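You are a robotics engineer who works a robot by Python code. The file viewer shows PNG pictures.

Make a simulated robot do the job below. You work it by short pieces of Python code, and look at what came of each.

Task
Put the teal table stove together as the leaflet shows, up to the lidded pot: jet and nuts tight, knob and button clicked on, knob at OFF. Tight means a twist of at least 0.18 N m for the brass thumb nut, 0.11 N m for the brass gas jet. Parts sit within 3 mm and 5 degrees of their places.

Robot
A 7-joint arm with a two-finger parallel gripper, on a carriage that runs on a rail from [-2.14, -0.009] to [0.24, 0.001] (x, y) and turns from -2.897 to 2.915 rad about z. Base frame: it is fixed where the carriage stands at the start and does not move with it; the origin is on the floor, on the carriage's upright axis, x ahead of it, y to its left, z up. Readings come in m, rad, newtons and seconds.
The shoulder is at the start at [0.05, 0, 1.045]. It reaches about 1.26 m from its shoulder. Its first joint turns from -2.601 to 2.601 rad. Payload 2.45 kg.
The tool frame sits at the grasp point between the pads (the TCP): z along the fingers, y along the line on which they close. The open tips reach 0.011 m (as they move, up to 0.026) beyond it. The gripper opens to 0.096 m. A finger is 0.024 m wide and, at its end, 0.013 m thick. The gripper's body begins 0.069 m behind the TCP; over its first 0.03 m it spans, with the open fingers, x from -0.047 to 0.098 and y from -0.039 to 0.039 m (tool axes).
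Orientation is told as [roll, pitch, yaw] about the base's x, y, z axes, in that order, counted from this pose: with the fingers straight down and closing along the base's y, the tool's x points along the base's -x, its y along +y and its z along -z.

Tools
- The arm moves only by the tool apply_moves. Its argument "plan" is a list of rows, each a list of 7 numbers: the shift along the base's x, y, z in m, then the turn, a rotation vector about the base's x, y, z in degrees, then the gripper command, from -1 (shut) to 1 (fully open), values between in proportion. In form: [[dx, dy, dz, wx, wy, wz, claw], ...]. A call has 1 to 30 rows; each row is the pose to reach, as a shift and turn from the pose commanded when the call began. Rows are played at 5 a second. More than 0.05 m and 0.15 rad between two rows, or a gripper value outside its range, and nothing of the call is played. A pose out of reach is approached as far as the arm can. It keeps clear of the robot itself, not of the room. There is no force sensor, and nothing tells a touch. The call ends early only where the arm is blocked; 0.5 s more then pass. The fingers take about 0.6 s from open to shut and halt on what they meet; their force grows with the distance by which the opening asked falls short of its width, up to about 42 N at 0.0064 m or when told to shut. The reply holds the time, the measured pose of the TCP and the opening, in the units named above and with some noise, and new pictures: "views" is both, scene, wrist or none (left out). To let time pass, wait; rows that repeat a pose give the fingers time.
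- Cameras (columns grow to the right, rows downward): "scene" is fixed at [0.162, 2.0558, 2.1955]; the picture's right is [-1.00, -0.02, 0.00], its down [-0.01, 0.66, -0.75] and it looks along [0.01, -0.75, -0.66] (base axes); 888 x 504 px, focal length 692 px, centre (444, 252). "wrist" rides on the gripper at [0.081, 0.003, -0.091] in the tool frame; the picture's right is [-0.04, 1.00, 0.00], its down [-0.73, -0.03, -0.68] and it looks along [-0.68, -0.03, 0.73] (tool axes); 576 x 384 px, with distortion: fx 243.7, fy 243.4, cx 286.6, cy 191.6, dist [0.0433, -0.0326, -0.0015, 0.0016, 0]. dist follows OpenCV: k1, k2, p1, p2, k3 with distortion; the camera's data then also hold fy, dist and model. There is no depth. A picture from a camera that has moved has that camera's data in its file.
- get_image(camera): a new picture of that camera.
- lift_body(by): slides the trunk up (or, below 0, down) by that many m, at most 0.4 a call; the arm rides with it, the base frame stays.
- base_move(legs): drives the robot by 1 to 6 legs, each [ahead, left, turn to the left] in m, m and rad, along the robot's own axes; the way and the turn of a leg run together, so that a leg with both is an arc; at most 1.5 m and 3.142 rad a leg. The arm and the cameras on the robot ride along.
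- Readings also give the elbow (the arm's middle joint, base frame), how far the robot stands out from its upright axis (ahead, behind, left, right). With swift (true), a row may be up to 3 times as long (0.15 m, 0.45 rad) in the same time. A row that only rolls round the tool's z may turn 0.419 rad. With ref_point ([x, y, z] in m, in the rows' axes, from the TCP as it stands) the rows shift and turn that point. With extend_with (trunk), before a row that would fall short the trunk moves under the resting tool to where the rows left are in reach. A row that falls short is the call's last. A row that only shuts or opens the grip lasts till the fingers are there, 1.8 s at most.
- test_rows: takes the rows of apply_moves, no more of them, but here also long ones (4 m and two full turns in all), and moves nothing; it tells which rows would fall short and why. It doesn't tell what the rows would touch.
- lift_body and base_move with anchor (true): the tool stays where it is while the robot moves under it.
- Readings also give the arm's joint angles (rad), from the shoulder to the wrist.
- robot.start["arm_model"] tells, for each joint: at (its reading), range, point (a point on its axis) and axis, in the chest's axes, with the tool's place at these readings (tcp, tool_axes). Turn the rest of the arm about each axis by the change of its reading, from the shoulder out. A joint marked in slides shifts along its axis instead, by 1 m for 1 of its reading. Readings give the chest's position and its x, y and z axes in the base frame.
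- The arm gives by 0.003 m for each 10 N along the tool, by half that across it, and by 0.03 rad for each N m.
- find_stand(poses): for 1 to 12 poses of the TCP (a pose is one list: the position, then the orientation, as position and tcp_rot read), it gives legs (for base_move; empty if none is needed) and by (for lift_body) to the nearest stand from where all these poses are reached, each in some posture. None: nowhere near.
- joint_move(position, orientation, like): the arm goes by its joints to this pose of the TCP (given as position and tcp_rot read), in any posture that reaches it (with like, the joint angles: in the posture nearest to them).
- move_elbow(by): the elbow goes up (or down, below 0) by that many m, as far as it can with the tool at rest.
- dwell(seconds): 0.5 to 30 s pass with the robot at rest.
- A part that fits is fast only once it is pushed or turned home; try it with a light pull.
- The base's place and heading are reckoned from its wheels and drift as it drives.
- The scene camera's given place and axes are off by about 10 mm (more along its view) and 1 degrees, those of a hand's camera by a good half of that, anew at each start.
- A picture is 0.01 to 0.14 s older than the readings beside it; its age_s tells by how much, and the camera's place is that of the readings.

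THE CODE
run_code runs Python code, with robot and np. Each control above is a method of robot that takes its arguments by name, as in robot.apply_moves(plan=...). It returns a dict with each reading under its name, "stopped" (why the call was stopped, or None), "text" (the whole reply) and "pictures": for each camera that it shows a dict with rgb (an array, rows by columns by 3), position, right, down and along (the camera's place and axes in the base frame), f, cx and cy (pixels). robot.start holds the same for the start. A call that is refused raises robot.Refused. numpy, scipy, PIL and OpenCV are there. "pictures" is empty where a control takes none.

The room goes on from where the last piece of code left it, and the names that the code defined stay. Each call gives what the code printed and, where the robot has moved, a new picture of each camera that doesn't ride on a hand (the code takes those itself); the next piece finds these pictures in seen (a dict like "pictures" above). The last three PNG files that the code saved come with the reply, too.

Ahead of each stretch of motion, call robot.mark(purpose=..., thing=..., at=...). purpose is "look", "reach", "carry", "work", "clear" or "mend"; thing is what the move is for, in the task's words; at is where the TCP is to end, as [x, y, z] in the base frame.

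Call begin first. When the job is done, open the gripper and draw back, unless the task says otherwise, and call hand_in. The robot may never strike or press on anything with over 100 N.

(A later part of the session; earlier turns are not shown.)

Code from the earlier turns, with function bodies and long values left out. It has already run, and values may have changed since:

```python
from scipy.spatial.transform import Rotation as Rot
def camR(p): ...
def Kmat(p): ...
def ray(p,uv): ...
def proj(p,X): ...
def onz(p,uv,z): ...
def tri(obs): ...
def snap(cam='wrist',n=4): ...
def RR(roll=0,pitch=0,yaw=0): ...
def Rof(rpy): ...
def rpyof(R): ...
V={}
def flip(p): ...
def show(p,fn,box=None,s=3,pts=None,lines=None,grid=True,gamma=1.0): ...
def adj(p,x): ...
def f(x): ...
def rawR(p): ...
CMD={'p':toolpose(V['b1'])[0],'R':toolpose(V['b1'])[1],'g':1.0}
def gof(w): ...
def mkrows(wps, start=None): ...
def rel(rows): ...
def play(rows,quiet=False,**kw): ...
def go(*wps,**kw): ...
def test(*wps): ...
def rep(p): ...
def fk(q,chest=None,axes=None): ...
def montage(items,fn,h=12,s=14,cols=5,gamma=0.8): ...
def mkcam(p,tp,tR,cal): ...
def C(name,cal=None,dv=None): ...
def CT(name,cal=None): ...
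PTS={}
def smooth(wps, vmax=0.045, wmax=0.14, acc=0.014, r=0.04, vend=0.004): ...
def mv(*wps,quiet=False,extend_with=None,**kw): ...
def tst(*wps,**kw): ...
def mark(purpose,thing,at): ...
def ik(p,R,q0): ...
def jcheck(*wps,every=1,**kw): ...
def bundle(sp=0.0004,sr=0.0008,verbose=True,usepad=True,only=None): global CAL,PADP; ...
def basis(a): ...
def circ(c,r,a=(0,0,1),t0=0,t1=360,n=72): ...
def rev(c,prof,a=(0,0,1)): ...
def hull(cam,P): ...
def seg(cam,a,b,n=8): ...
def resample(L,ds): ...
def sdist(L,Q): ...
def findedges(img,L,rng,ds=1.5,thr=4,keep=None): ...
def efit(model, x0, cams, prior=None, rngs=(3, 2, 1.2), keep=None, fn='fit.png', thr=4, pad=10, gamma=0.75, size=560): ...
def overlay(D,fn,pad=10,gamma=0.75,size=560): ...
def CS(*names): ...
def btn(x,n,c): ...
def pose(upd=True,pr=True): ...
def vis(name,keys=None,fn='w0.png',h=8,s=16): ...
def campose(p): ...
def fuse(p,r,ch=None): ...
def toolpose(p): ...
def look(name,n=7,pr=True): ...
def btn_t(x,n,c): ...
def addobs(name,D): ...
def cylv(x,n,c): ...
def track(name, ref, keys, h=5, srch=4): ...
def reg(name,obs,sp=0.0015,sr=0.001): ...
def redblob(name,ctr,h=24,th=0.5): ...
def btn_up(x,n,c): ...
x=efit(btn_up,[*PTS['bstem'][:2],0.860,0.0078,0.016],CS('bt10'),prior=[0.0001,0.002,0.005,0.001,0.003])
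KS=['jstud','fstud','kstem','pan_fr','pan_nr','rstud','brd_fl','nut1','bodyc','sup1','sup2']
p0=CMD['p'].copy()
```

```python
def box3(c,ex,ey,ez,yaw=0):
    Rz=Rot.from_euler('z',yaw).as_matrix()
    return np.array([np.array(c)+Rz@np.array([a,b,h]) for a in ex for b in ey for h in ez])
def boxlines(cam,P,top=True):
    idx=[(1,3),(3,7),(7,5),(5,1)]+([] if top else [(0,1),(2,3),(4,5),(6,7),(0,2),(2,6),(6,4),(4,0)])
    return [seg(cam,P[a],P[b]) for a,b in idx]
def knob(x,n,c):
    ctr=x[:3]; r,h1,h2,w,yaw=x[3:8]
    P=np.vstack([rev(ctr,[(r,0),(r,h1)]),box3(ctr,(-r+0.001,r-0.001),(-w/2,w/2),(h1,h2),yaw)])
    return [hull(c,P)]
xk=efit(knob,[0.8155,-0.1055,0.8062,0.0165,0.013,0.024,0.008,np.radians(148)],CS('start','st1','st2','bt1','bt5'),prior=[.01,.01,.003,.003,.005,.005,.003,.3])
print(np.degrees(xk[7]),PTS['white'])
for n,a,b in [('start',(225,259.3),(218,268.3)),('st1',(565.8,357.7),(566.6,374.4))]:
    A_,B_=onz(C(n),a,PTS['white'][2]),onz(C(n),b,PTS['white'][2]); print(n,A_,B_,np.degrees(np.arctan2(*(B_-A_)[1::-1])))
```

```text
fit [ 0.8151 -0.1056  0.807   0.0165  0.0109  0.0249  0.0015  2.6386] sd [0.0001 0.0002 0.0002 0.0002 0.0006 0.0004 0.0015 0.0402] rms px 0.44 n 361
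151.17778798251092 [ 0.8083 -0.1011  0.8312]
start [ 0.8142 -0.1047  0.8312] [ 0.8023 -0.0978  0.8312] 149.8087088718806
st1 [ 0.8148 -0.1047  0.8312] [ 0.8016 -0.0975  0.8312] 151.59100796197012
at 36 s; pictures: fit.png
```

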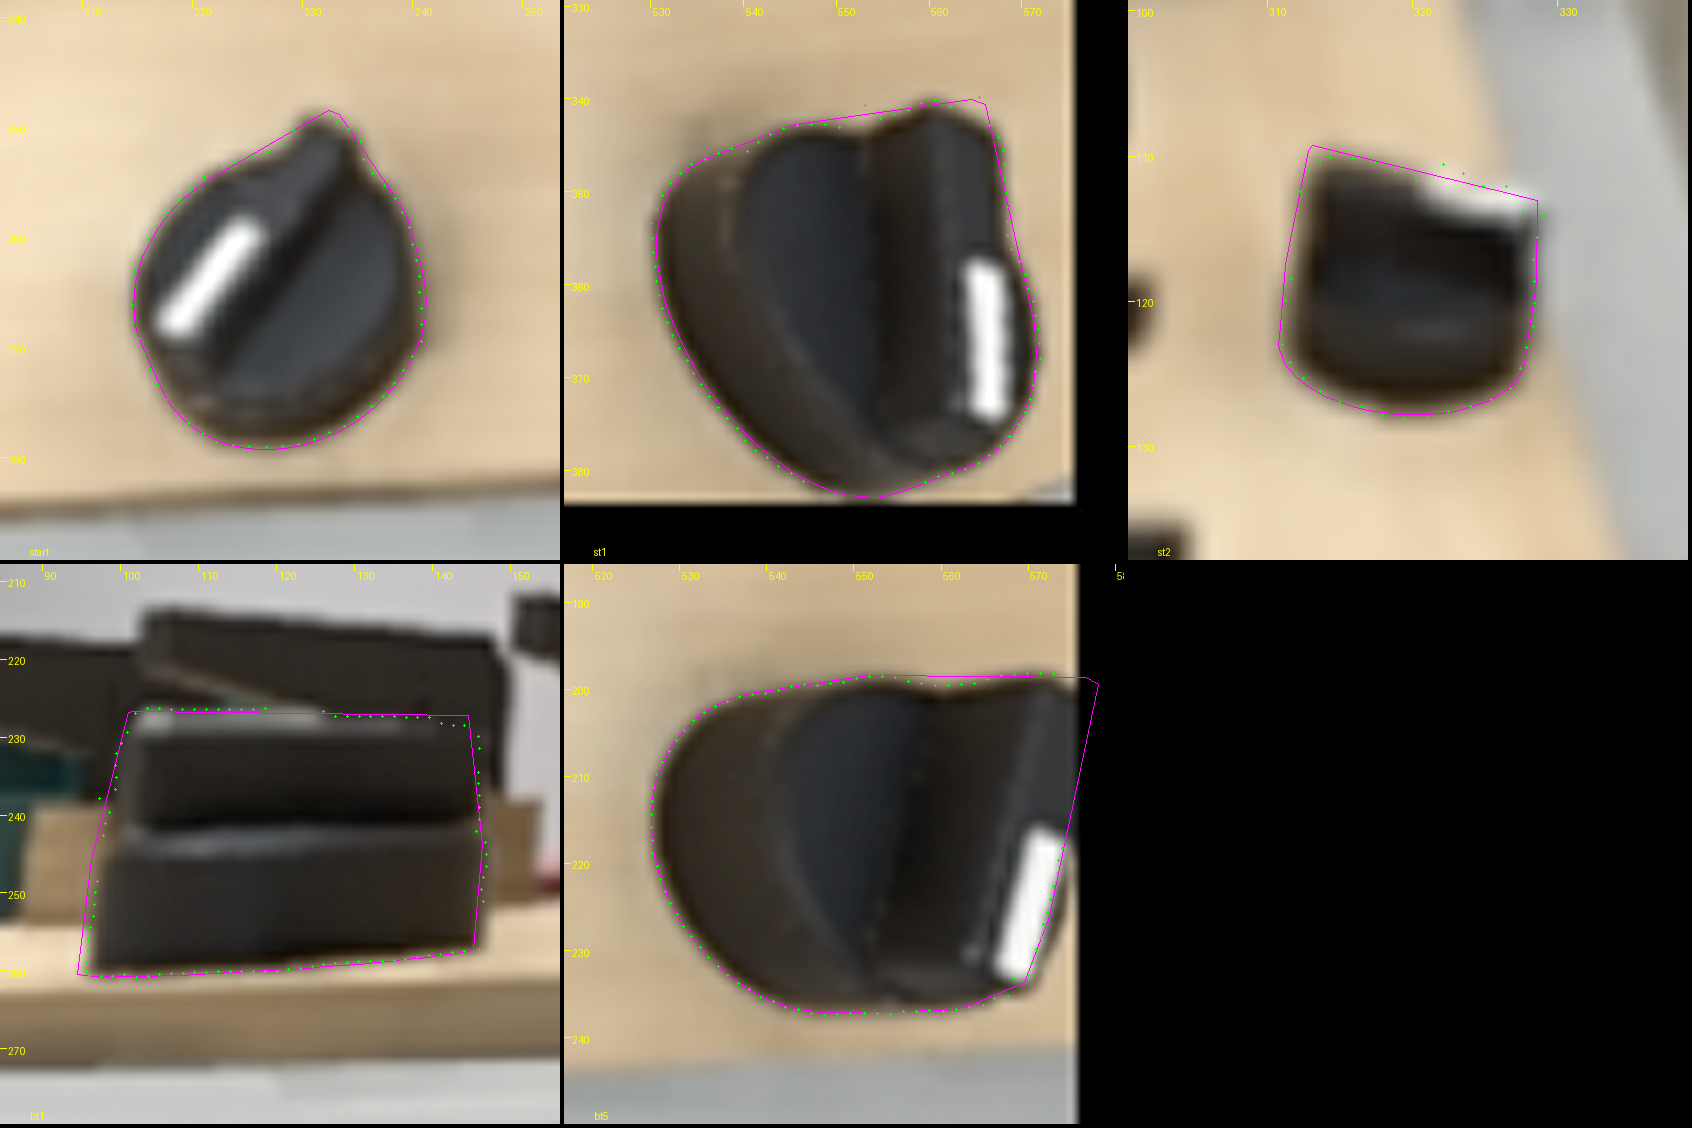

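```python
E0=np.array([0.0004,-0.003,0.0025])
Kc=np.array([0.8151,-0.1056,0.8062]); Rk=RR(0,0,-29)
Pk=Kc+[0,0,0.0143+0.026]
mark('clear','red button',CMD['p']+[0,0,0.02])
go(dict(g=gof(0.024)),quiet=True)
mark('reach','knob',Pk)
mv(dict(p=CMD['p']+[0,0,0.032],r=0.015),dict(p=[0.815,-0.07,0.915],R=RR(0,0,-25),r=0.04),dict(p=Pk+[0,0,0.016]-E0,R=Rk,g=gof(0.020)))
look('k1'); show(V['k1'],'w0.png')
xk1=efit(knob,xk,CS('k1'),prior=[.01,.01,.0001,.0001,.002,.002,.003,.1],rngs=(4,2,1.2))
```

```text
t 38.9 cmd [ 0.8147 -0.1026  0.86  ] [  0.   0. -29.] read [0.8139, -0.1066, 0.8625] [  0.    -0.06 -28.88] w 0.0196 q [0.19, 1.37, 0.063, 0.065, 0.0, -1.37, 0.316]
k1 pose [ 0.8134 -0.1052  0.8614] [  0.02  -0.01 -28.9 ] err mm [-1.3 -2.6  1.4] deg [ 0.01 -0.01  0.1 ] spread [1.7 0.4 0.9]
fit [ 0.8151 -0.1059  0.807   0.0165  0.0099  0.0234  0.0021  2.6132] sd [0.0002 0.0002 0.0001 0.0001 0.0012 0.0012 0.0018 0.0461] rms px 0.42 n 98
at 39 s; pictures: scene, w0.png, fit.png
```

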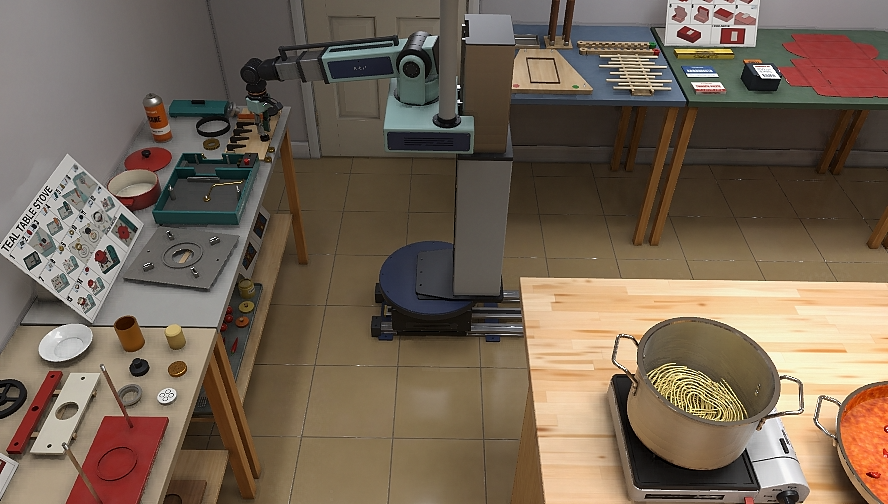

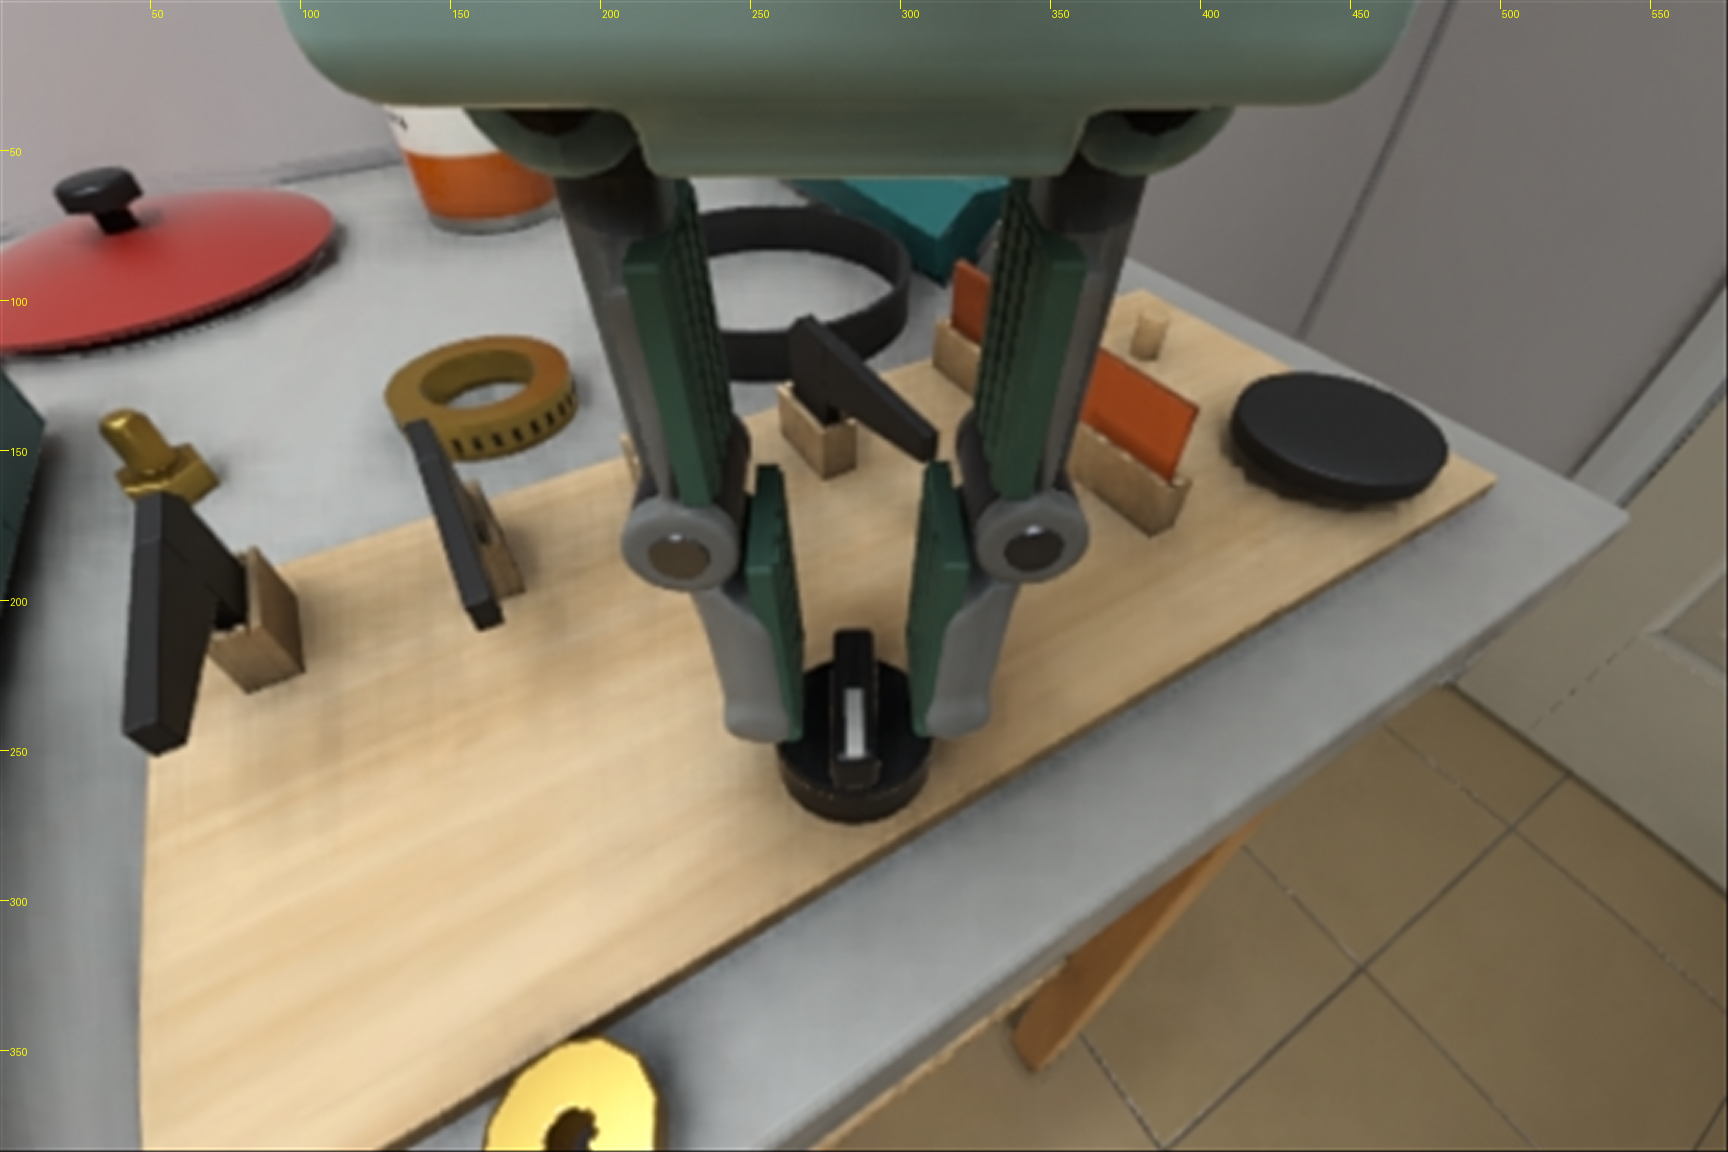

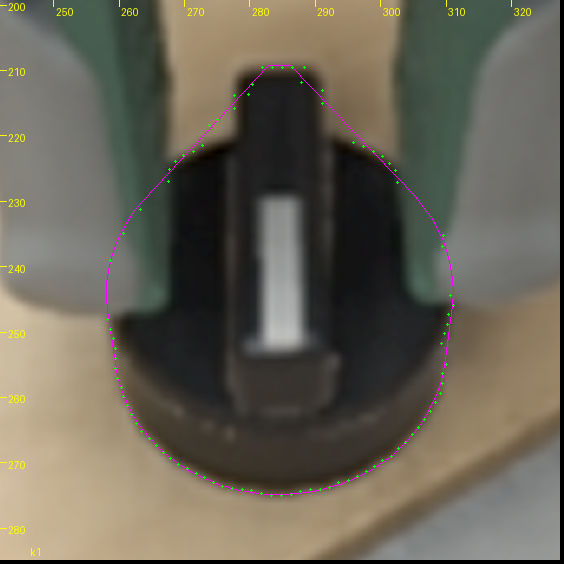

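```python
c=C('k1'); o_,d_=ray(c,(284.3,265.2)); nearpt=Kc[:2]+0.0165*np.array([np.cos(np.radians(151)),np.sin(np.radians(151))]); t=np.linalg.norm(nearpt-o_[:2])/np.linalg.norm(d_[:2]); print('base top z',(o_+t*d_)[2])
mark('reach','knob',Pk)
mv(dict(p=CMD['p']+[0.0015,-0.0006,-0.0146]),acc=0.005,vend=0.002,quiet=True)
go(dict(g=-1))
look('k2',4)
Kt0=np.array([0,0,0.0403])
def knob_t(x,n,c):
    return [proj(c,circ(x[:3],x[3],t0=-70,t1=70)),proj(c,circ(x[:3]-[0,0,x[4]],x[3],t0=-60,t1=60))]
Rk2=RR(0,0,-89.8)
hov=PTS['kstem']+[0,0,0.010+0.0403]
mark('carry','knob',hov)
mv(dict(p=CMD['p']+[0,0,0.045],r=0.03),dict(p=hov+[-0.003,-0.06,0.012]-E0,R=RR(0,0,-75),r=0.04),dict(p=hov-E0,R=Rk2))
look('k3'); show(V['k3'],'w0.png')
montage([('k2',(284,240)),('k3',(284,240))],'w1.png',h=45,s=9,cols=2,gamma=0.55)
```

```text
base top z 0.8195367338715662
t 41.0 cmd [ 0.8162 -0.1032  0.8454] [  0.   0. -29.] read [0.8171, -0.1056, 0.8487] [  0.    -0.11 -28.76] w 0.0092 q [0.188, 1.349, 0.066, 0.068, 0.0, -1.347, 0.316]
k2 pose [ 0.8171 -0.1047  0.8474] [  0.01  -0.06 -28.81] err mm [ 0.9 -1.5  2. ] deg [-0.02 -0.06  0.19] spread [1.7 0.7 1.5]
t 43.6 cmd [0.8201 0.0866 0.9161] [  0.    0.  -89.8] read [0.8201, 0.0829, 0.9194] [  0.     0.29 -89.67] w 0.0092 q [-0.138, 1.468, 0.059, 0.061, 0.005, -1.468, 1.703]
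k3 pose [0.8196 0.0842 0.9187] [ -0.07   0.25 -89.69] err mm [-0.4 -2.3  2.6] deg [0.25 0.07 0.11] spread [0.9 0.5 0.1]
at 44 s; pictures: scene, w0.png, w1.png
```

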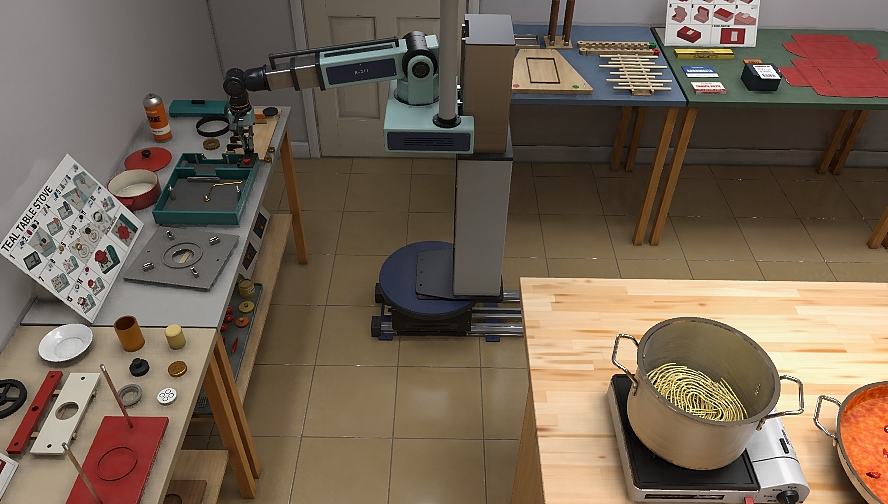

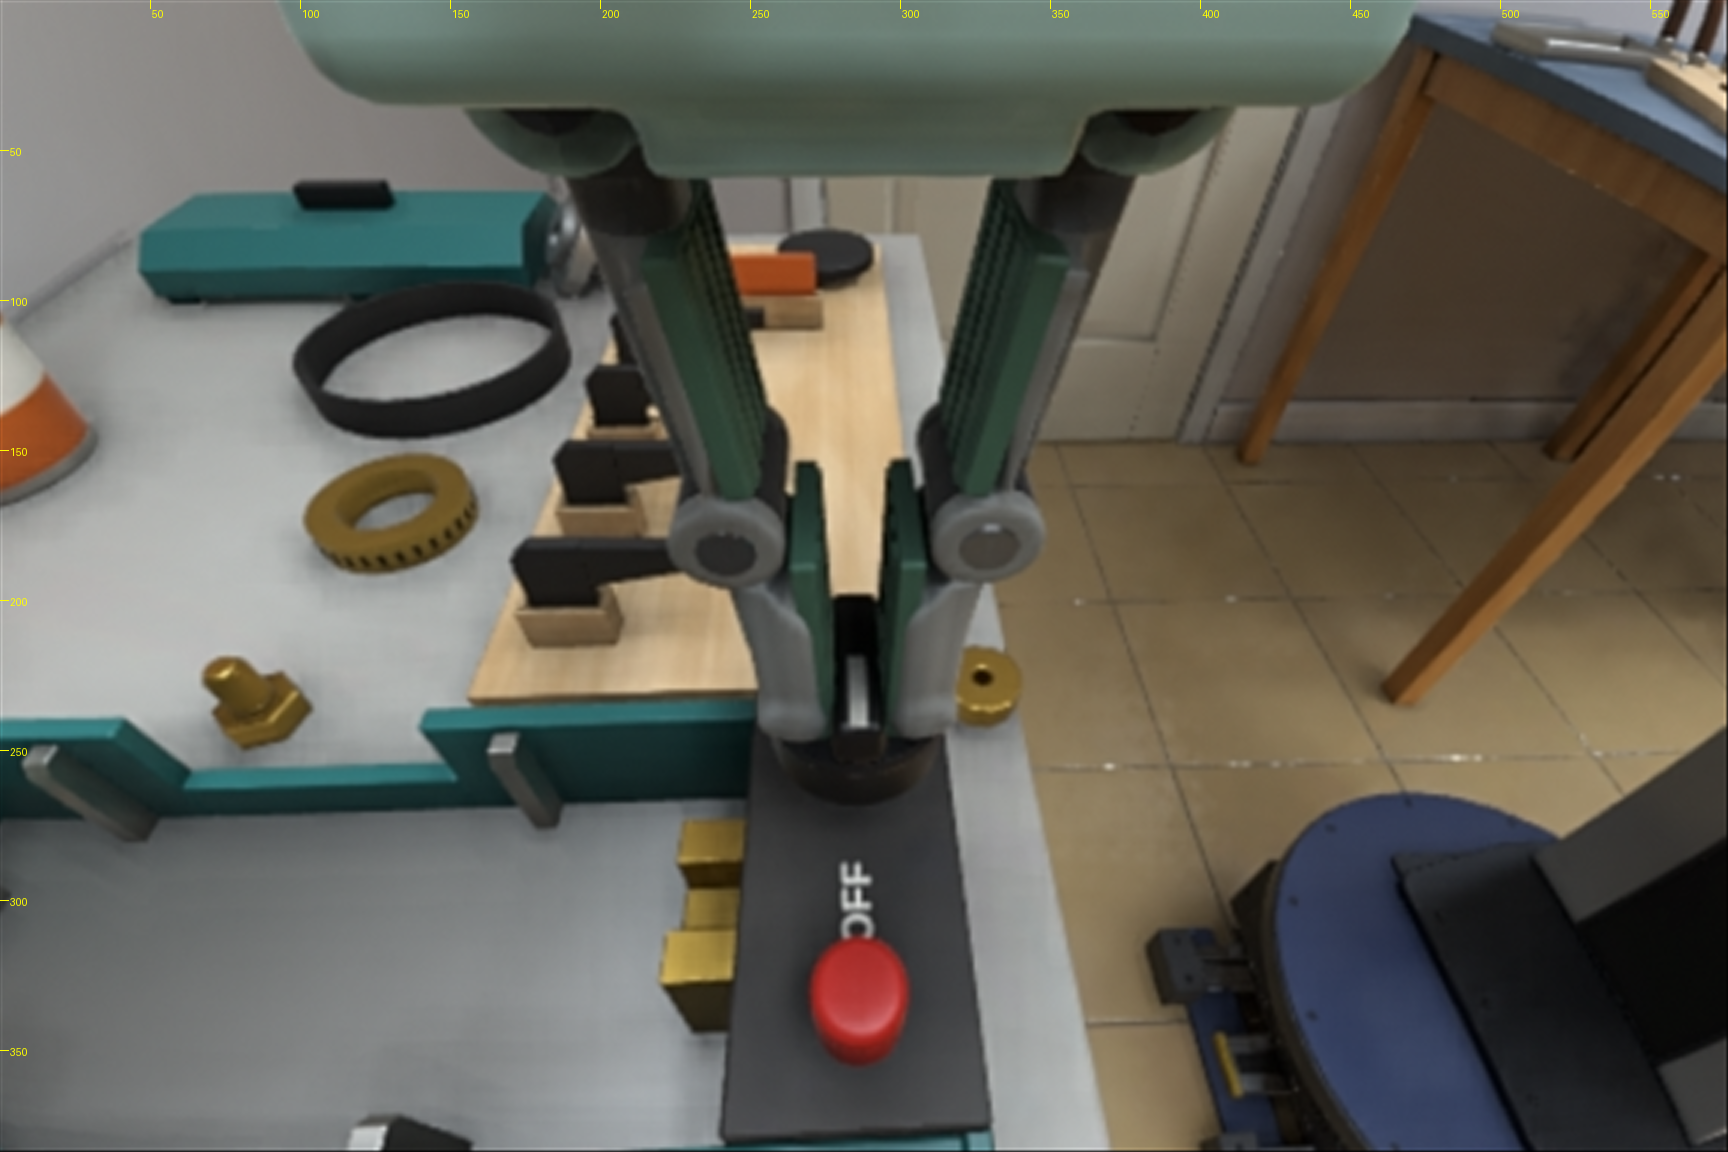

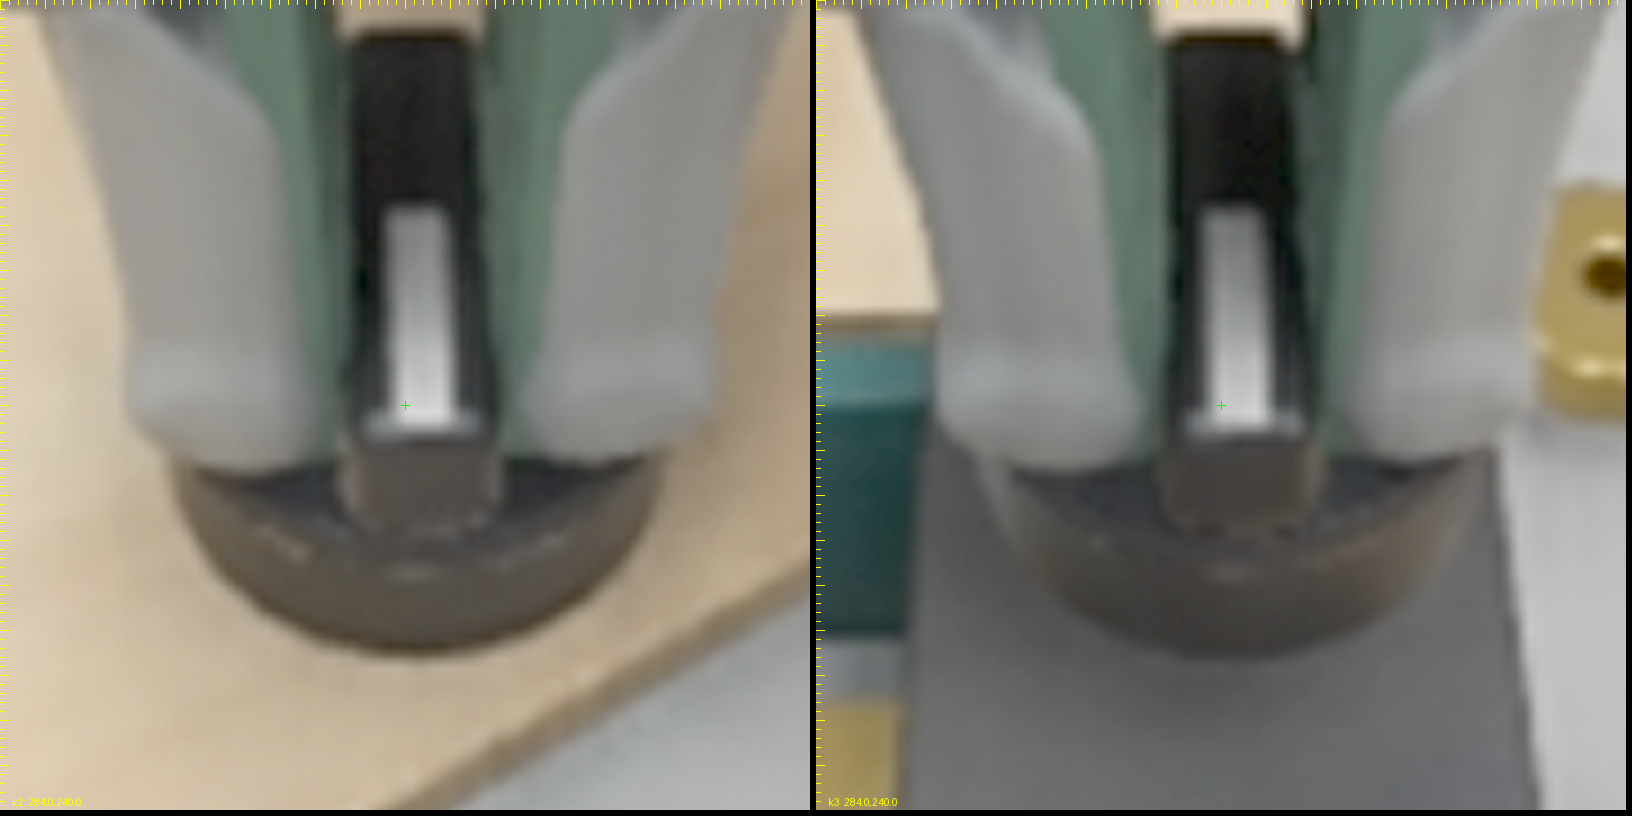

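```python
c=C('k3'); its=[('k3',proj(c,PTS[k])[0],k) for k in ['nut1','brd_fl','brd_nr','jet','sh_n']]+[('k3',proj(c,[*PTS['bstem'][:2],0.8753])[0],'btop')]
c=C('k2'); its+=[('k2',proj(c,PTS[k])[0],k) for k in ['nut1','brd_nr','brd_fr','jet','sh_n','sup1','sup2','sup4','peg','lidk']]
its+=[('k3',(240.5,376),'pan_fl'),('k3',(330,372.5),'pan_nl'),('bt10',(253.7,269),'pan_nl'),('st2',(327,203.5),'pan_fl'),('st2',(366,202.5),'pan_nl'),('st1',(278.5,330.5),'pan_fl'),('bt9',(257,274),'pan_nl')]
montage(its,'w0.png',h=9,s=16,cols=6)
```

```text
at 44 s; pictures: w0.png
```

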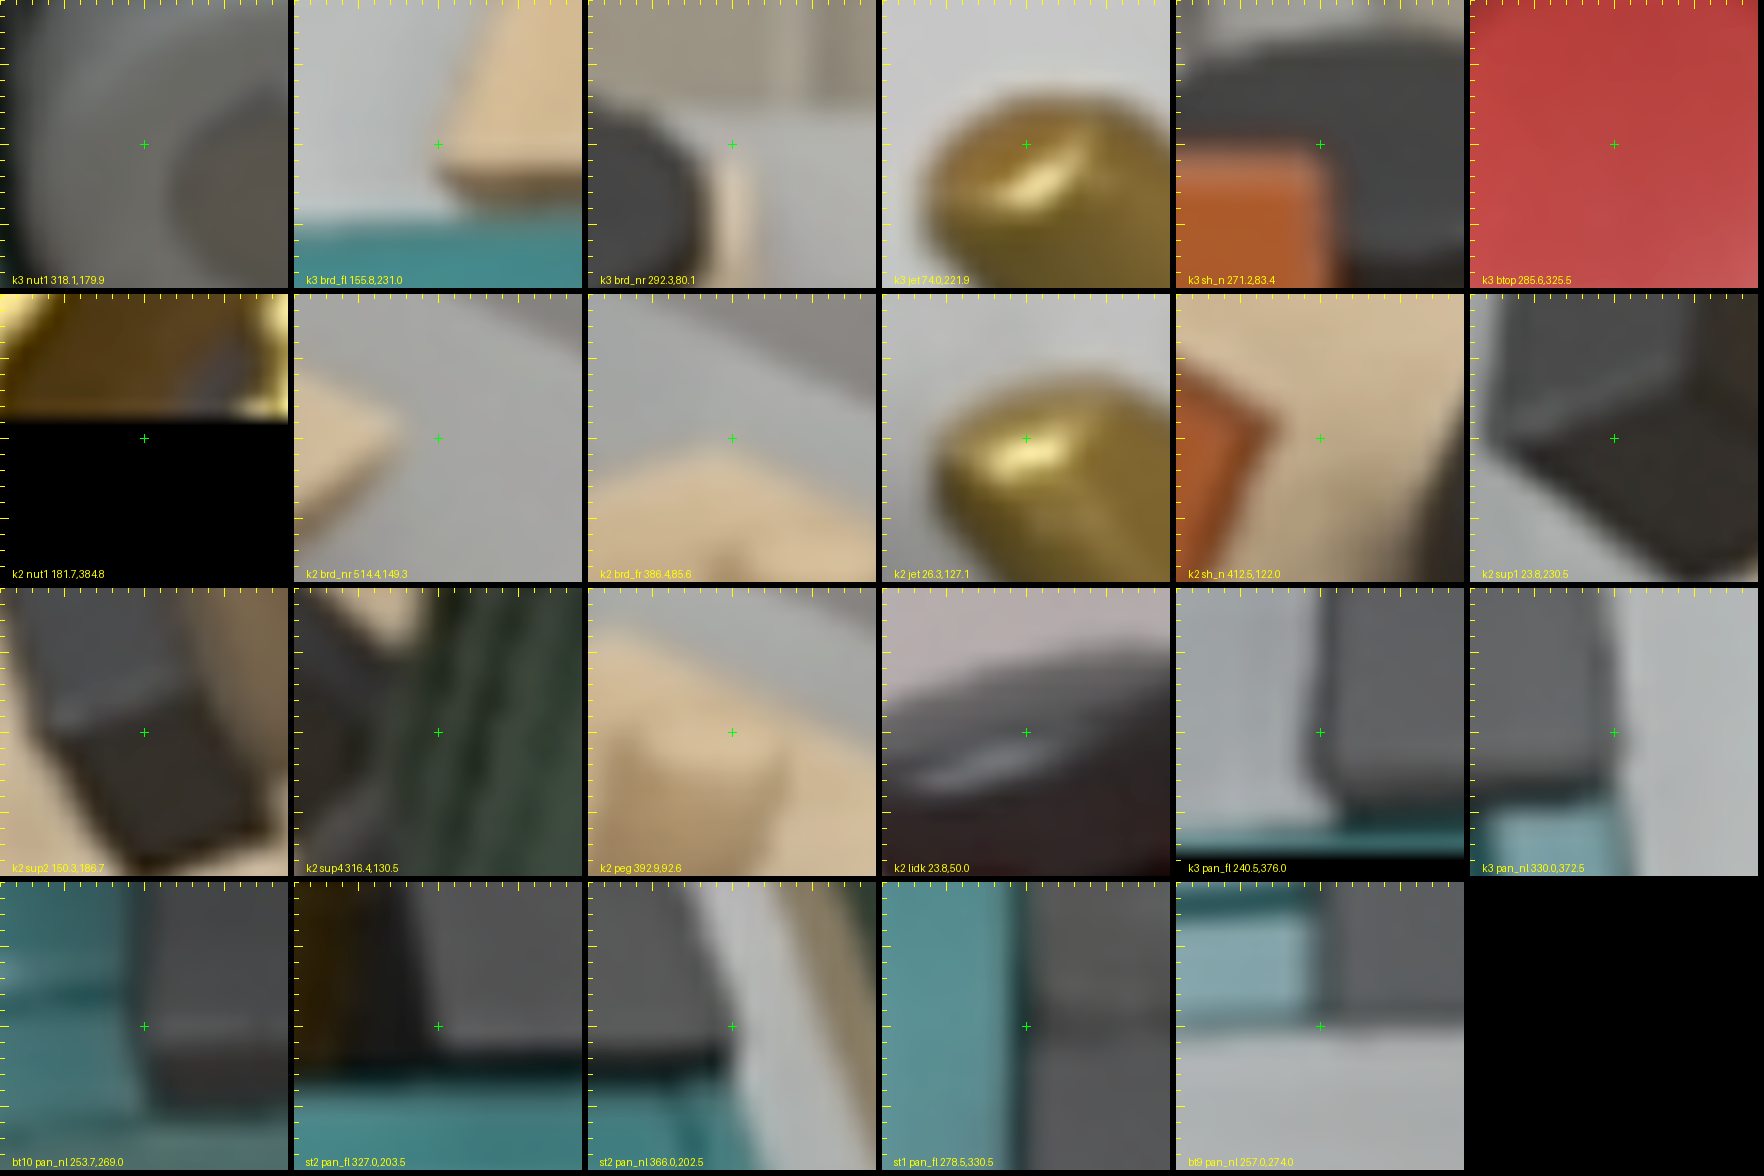

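```python
addobs('k3',dict(brd_fl=(155.3,232.5),jet=(75.3,223.0),sh_n=(271.7,83.7),pan_fl=(239.8,378.2),pan_nl=(330.5,374.8),nut2=(327.5,225.5)))
addobs('bt10',dict(pan_nl=(253.1,269.6),nut2=(455.5,331))); addobs('st2',dict(pan_fl=(326.8,204.8),pan_nl=(366.4,203.3))); addobs('st1',dict(pan_fl=(278.4,330.3)))
addobs('start',dict(nut2=(113,299))); addobs('bt5',dict(nut2=(409.2,267.7)))
addobs('k2',dict(brd_nr=(512.4,148.6),brd_fr=(385.7,86.2),jet=(26.8,126.9),sh_n=(409.4,121.0),sup1=(22.3,228.7),sup2=(148.5,185.0),peg=(391.4,92.2)))
bundle(sp=0.0008,only=['bstem','kstem','pan_fl','pan_nl','nut2','brd_fl','jet','sh_n','brd_nr','brd_fr','sup1','sup2','peg'])
zb=np.mean([PTS[k][2] for k in ['brd_fl','brd_nr','brd_fr']]); print('board',zb)
xk=efit(knob,xk,CS('start','st1','bt1','bt5'),prior=[.01,.01,.003,.003,.005,.005,.003,.3],fn=None)
def arc(c,ctr,r,half=70,n=40):
    d=c['position']-np.array(ctr); t=np.degrees(np.arctan2(d[1],d[0])); return proj(c,circ(ctr,r,t0=t-half,t1=t+half,n=n))
x=efit(lambda x,n,c:[arc(c,x[:3],x[3],65)],[*C('k2')['tp'][:2],xk[2],0.0165],CS('k2'),prior=[.01,.01,.00001,.001],rngs=(4,2,1.2),fn=None)
c=C('k2'); Kt=c['tR'].T@(x[:3]-c['tp']); print('knob bottom centre in tool',Kt)
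c=C('k3'); Kw=c['tp']+c['tR']@Kt; print(Kw,'offset',(PTS['kstem']-Kw)*1e3)
x=efit(btn_up,[*PTS['bstem'][:2],0.8596,0.008,0.0157],CS('k3'),prior=[0.002,0.002,0.0001,0.0001,0.0001]); print((x[:2]-PTS['bstem'][:2])*1e3)
```

```text
cal deg [ 0.52   -0.7681 -0.0545] +- [0.0536 0.0587 0.0643] mm [-0.7383 -0.816   2.9579] +- [0.4518 0.1524 0.6424] pad [0.0235 0.0229 0.043  0.0486 0.0498 0.0106 0.0153 0.0166 0.0257] cost 99.23052325808708 159
b1 [0.017 0.006 0.003] [-0.91  1.14 -0.14]
bt1 [ 0.012 -0.005 -0.021] [ 0.03 -0.35  0.05]
bt10 [-0.018  0.048 -0.061] [-0.51 -0.57  0.13]
bt2 [ 0.006 -0.006  0.013] [ 0.22 -0.31  0.2 ]
bt5 [ 0.017 -0.042  0.031] [ 0.88  0.79 -0.44]
k2 [-0.01  -0.004  0.004] [-1.34 -0.28  0.05]
k3 [ 0.002 -0.006  0.02 ] [ 0.72 -0.93  0.26]
leaf [0.005 0.002 0.001] [-0.01  0.18 -0.45]
st1 [-0.018  0.004 -0.012] [ 0.63 -0.24  0.02]
st2 [0.002 0.    0.035] [0.01 0.57 0.57]
start [ 0.036 -0.023 -0.079] [ 0.54  1.02 -0.25]
bstem [0.8205 0.1298 0.868 ] [0.4 0.5 0.7] {'st1': (-0.2, -0.1), 'st2': (-0.3, -0.3), 'start': (0.1, 0.2), 'bt5': (-0.0, 0.2)}
kstem [0.8206 0.0838 0.8682] [0.4 0.4 0.6] {'st1': (-0.0, -0.1), 'st2': (-0.0, -0.1), 'start': (0.1, 0.2), 'bt5': (0.0, 0.3), 'bt10': (-0.1, -0.2)}
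jet [1.006  0.026  0.8256] [0.5 0.5 0.6] {'st1': (0.5, 0.1), 'st2': (-0.0, 0.2), 'b1': (0.0, 0.5), 'k3': (-0.4, 0.0), 'k2': (0.0, -0.0)}
brd_fl [0.9434 0.0247 0.8058] [0.5 0.5 0.7] {'st1': (0.1, 0.1), 'b1': (0.0, -0.1), 'bt5': (-0.1, -0.3), 'bt10': (-0.4, -0.1), 'k3': (0.6, -0.1)}
brd_fr [ 0.945  -0.3255  0.8061] [0.8 0.9 0.9] {'start': (0.3, 0.2), 'b1': (-0.0, 0.1), 'k2': (-0.4, -0.2)}
peg [ 0.9041 -0.2843  0.8236] [0.7 0.7 0.8] {'start': (0.1, -0.1), 'b1': (-0.1, -0.0), 'k2': (0.1, 0.0)}
brd_nr [ 0.7955 -0.3253  0.8065] [0.7 0.7 0.5] {'bt1': (0.0, -0.0), 'start': (-0.1, -0.1), 'bt2': (-0.0, 0.0), 'k2': (0.0, 0.1)}
sup2 [ 0.8552 -0.0503  0.8489] [0.5 0.4 0.6] {'bt1': (0.1, 0.1), 'st1': (0.1, -0.1), 'st2': (0.1, -0.2), 'bt2': (-0.0, 0.0), 'bt5': (0.0, -0.2), 'k2': (-0.1, 0.2)}
sh_n [ 0.8341 -0.2167  0.846 ] [0.6 0.5 0.6] {'bt1': (-0.1, 0.0), 'st2': (-0.2, -0.1), 'bt2': (-0.1, 0.1), 'k3': (-0.3, 0.2), 'k2': (0.2, -0.0)}
sup1 [ 0.855  -0.0003  0.8489] [0.4 0.4 0.6] {'st1': (0.0, 0.2), 'st2': (-0.0, 0.1), 'bt1': (-0.1, 0.0), 'bt2': (-0.0, -0.1), 'bt5': (-0.0, -0.2), 'k2': (0.0, -0.1)}
pan_fl [0.8436 0.1461 0.8576] [0.4 0.5 0.9] {'k3': (0.0, 0.1), 'st2': (-0.3, -0.2), 'st1': (0.2, 0.1)}
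pan_nl [0.7995 0.1462 0.8579] [0.5 0.5 0.7] {'k3': (-0.1, -0.2), 'bt10': (-0.1, -0.0), 'st2': (0.3, 0.3)}
nut2 [0.7778 0.0266 0.813 ] [0.5 0.5 0.7] {'k3': (0.1, -0.1), 'bt10': (0.0, 0.1), 'start': (0.0, -0.2), 'bt5': (-0.1, -0.2)}
[[-0.2, 0.0], [-0.1, 0.1], [-0.0, 0.2], [0.3, -0.6], [-0.4, 0.3], [-0.2, 1.3], [0.0, 0.3], [0.5, -0.5]]
[[-0.3, -0.1], [-0.2, -0.5], [0.7, -0.2], [-0.1, 0.7], [-0.3, -0.0], [-0.3, -0.3], [0.9, -0.7], [-0.2, 0.5]]
board 0.806144251023014
fit [ 0.8154 -0.1054  0.8069  0.0166  0.0107  0.0251  0.001   2.627 ] sd [0.0001 0.0002 0.0002 0.0001 0.0006 0.0004 0.0013 0.0388] rms px 0.38 n 324
fit [ 0.8151 -0.1048  0.8069  0.0167] sd [0.0006 0.0004 0.     0.0006] rms px 0.11 n 46
knob bottom centre in tool [ 0.0007 -0.0002  0.0405]
[0.8201 0.0842 0.8785] offset [  0.4988  -0.4206 -10.2597]
fit [0.8207 0.1299 0.8596 0.0079 0.0157] sd [0.0001 0.0001 0.0001 0.0001 0.0001] rms px 0.3 n 83
[0.238  0.1564]
at 44 s; pictures: fit.png
```

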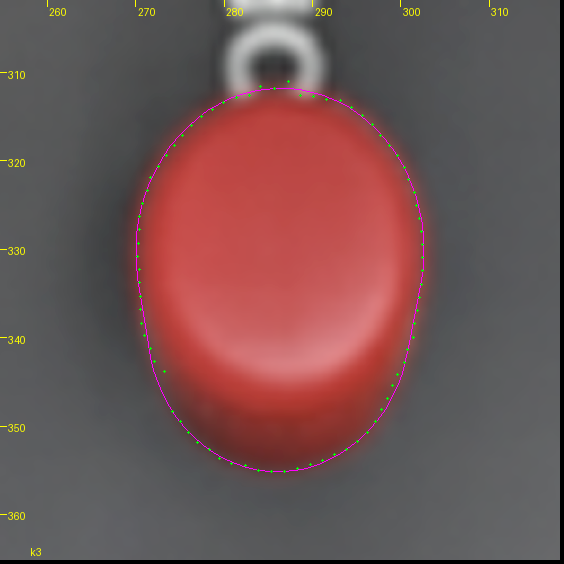

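```python
KS3=['brd_fl','jet','sh_n','pan_fl','pan_nl','nut2','bstem']
p0=CMD['p']+[0.0006,-0.0003,0]
mark('work','knob',p0+[0,0,-0.019])
go(dict(p=p0+[0,0,-0.007],n=2),dict(p=p0+[0,0,-0.0165],v=0.0025))
def kcheck(n):
    look(n); ob=track(n,'k3',['brd_fl','jet','sh_n','pan_fl','pan_nl','nut2']); c=reg(n,ob)
    x=efit(btn_up,[*PTS['bstem'][:2],0.8596,0.008,0.0157],CS(n),prior=[0.002,0.002,0.0001,0.0001,0.0001],fn=None)
    Kw=c['tp']+c['tR']@Kt; print(Kw,'offset',(PTS['kstem']-Kw)*1e3)
kcheck('k4'); montage([('k3',(284,240)),('k4',(284,240))],'w1.png',h=45,s=9,cols=2,gamma=0.55)
```

```text
t 45.3 cmd [0.8207 0.0863 0.8996] [  0.    0.  -89.8] read [0.8208, 0.0826, 0.9031] [ -0.06   0.29 -89.61] w 0.0092 q [-0.136, 1.44, 0.061, 0.063, 0.005, -1.44, 1.702]
k4 pose [0.8212 0.0836 0.9025] [ -0.06   0.27 -89.59] err mm [ 0.5 -2.6  2.9] deg [0.27 0.06 0.21] spread [1.1 0.7 1.3]
drop brd_fl 0.76
reg k4 dv deg [0.03 0.02 0.01] mm [ 0.21 -0.13  0.54] tp [0.8214 0.0835 0.9031] err [ 0.68 -2.74  3.46] res {'jet': (0.0, -0.0), 'sh_n': (-0.2, 0.2), 'pan_fl': (-0.1, 0.1), 'pan_nl': (-0.0, -0.1), 'nut2': (0.4, -0.1)}
fit [0.8208 0.1299 0.8596 0.0079 0.0157] sd [0.0001 0.0001 0.0001 0.0001 0.0001] rms px 0.24 n 91
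[0.8211 0.0844 0.8626] offset [-0.4986 -0.6517  5.6414]
at 45 s; pictures: scene, w1.png
```

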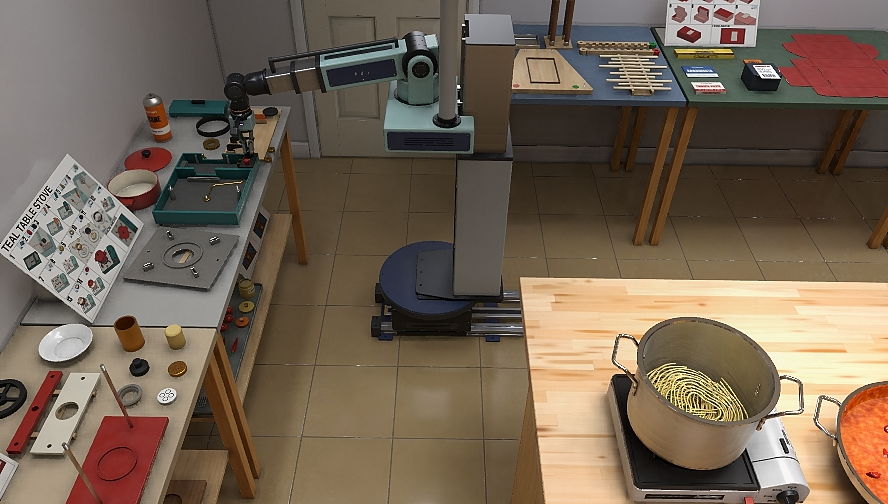

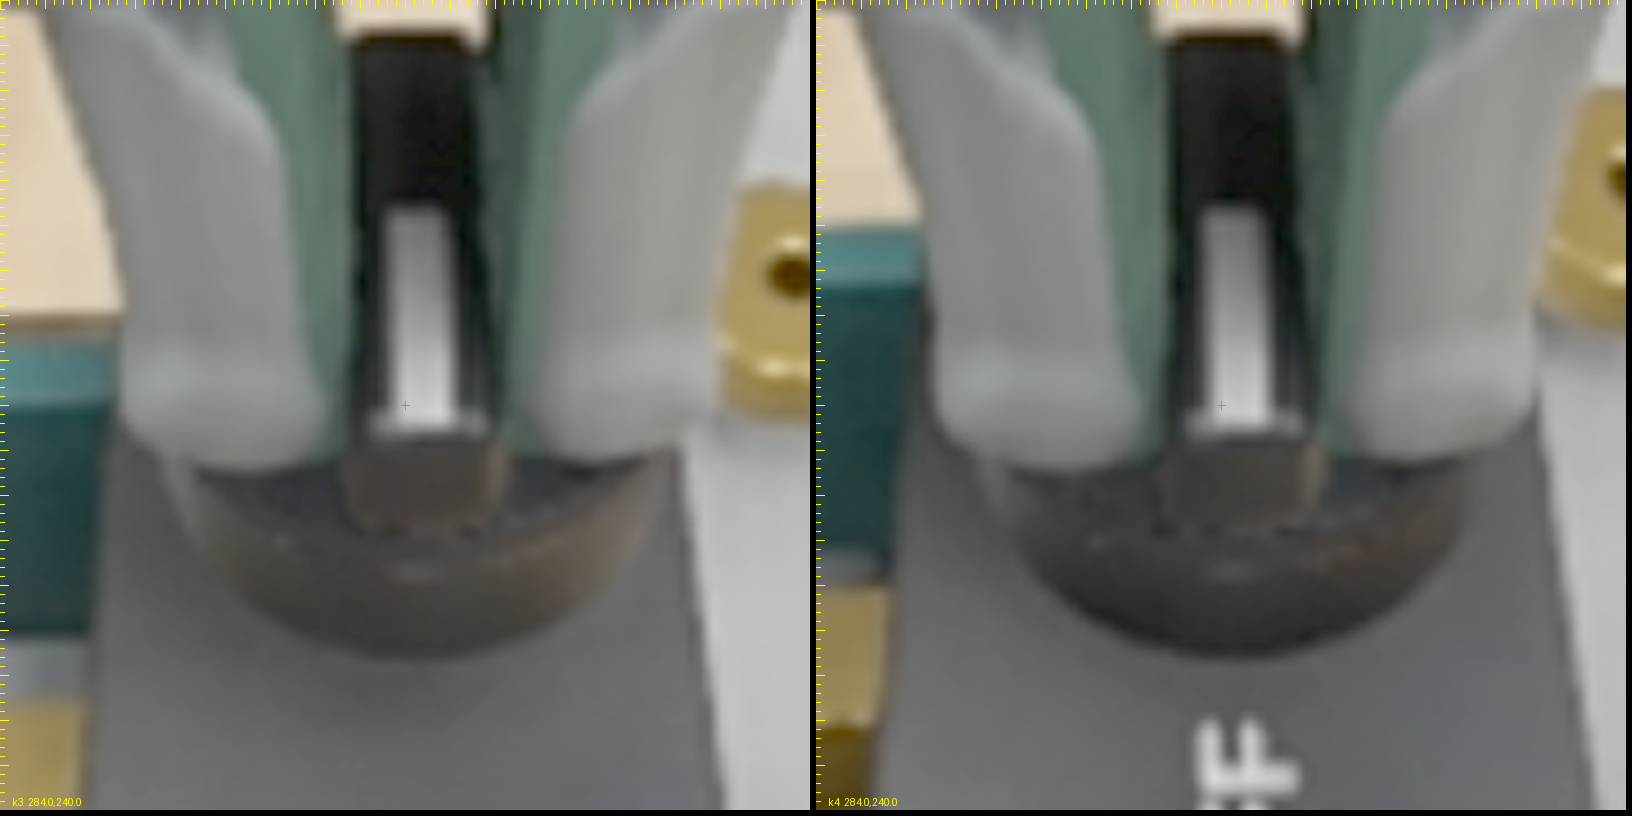

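```python
p0=CMD['p']+[-0.0002,-0.0003,0]
go(dict(p=p0+[0,0,-0.012],v=0.0025))
kcheck('k5'); montage([('k4',(284,240)),('k5',(284,240))],'w1.png',h=45,s=9,cols=2,gamma=0.55)
```

```text
t 46.4 cmd [0.8205 0.086  0.8876] [  0.    0.  -89.8] read [0.821, 0.0818, 0.9005] [  0.06  -0.06 -89.61] w 0.0092 q [-0.138, 1.435, 0.061, 0.063, -0.002, -1.433, 1.703]
k5 pose [0.8204 0.0831 0.8993] [  0.09  -0.08 -89.57] err mm [-0.1 -2.8 11.7] deg [-0.08 -0.09  0.23] spread [2.9 0.5 0.7]
drop brd_fl 0.75
reg k5 dv deg [-0.    0.01  0.02] mm [0.68 0.28 0.74] tp [0.8211 0.0834 0.9001] err [ 0.57 -2.56 12.48] res {'jet': (0.0, -0.0), 'sh_n': (-0.2, 0.0), 'pan_fl': (-0.0, 0.2), 'pan_nl': (-0.0, -0.1), 'nut2': (0.2, 0.0)}
fit [0.8208 0.1299 0.8596 0.0079 0.0157] sd [0.0001 0.0001 0.0001 0.0001 0.0001] rms px 0.26 n 95
[0.8209 0.084  0.8596] offset [-0.3106 -0.2604  8.6278]
at 46 s; pictures: scene, w1.png
```

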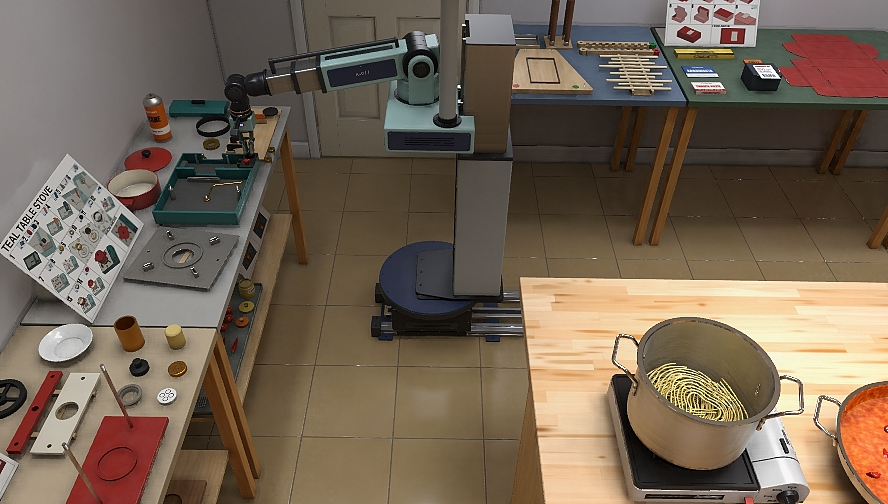

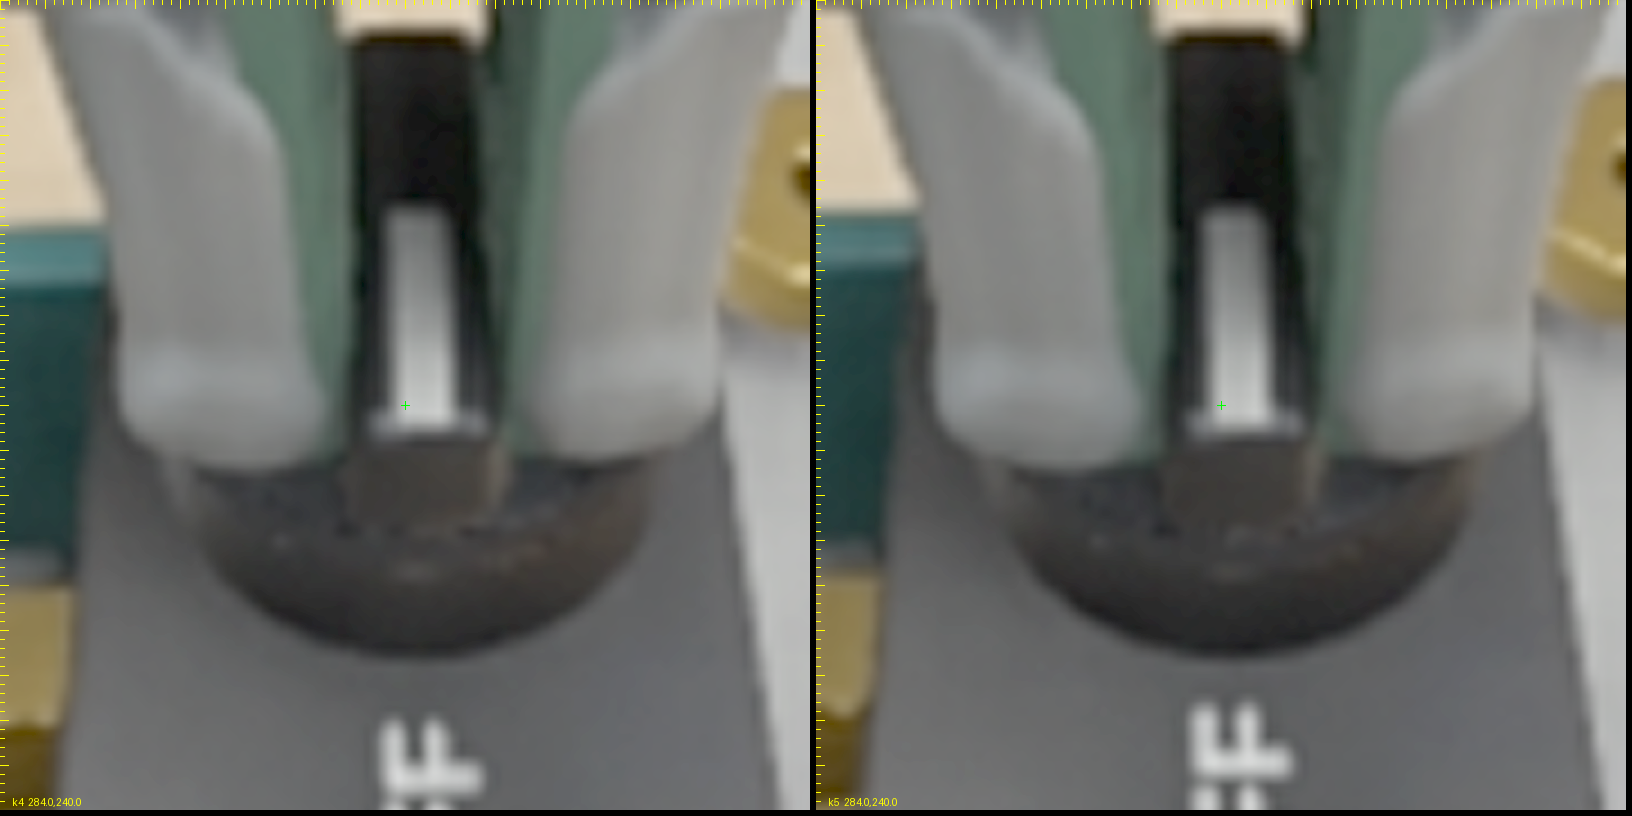

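```python
p0=CMD['p'].copy()
mark('work','knob (light pull)',p0+[0,0,0.016])
go(dict(p=p0+[0,0,0.009],n=2),dict(g=gof(0.0085)),dict(p=p0+[0,0,0.015],v=0.002))
kcheck('k6'); montage([('k5',(284,240)),('k6',(284,240))],'w1.png',h=45,s=9,cols=2,gamma=0.55)
```

```text
t 48.1 cmd [0.8205 0.086  0.9026] [  0.    0.  -89.8] read [0.8218, 0.0836, 0.9051] [ -0.06  -0.11 -89.5 ] w 0.0092 q [-0.14, 1.445, 0.061, 0.063, -0.002, -1.445, 1.705]
k6 pose [0.8214 0.0846 0.9046] [ -0.07  -0.12 -89.47] err mm [ 0.9 -1.3  2. ] deg [-0.12  0.07  0.33] spread [0.8 0.9 0.5]
drop brd_fl 0.75
reg k6 dv deg [ 0.02 -0.01 -0.02] mm [-0.12 -0.02  0.13] tp [0.8213 0.0846 0.9048] err [ 0.77 -1.37  2.16] res {'jet': (-0.0, -0.2), 'sh_n': (-0.1, 0.2), 'pan_fl': (0.0, 0.0), 'pan_nl': (-0.1, 0.0), 'nut2': (0.1, -0.1)}
fit [0.8208 0.1298 0.8596 0.0079 0.0157] sd [0.0001 0.0001 0.0001 0.0001 0.0001] rms px 0.24 n 90
[0.821  0.0852 0.8642] offset [-0.4002 -1.4333  3.9529]
at 48 s; pictures: scene, w1.png
```

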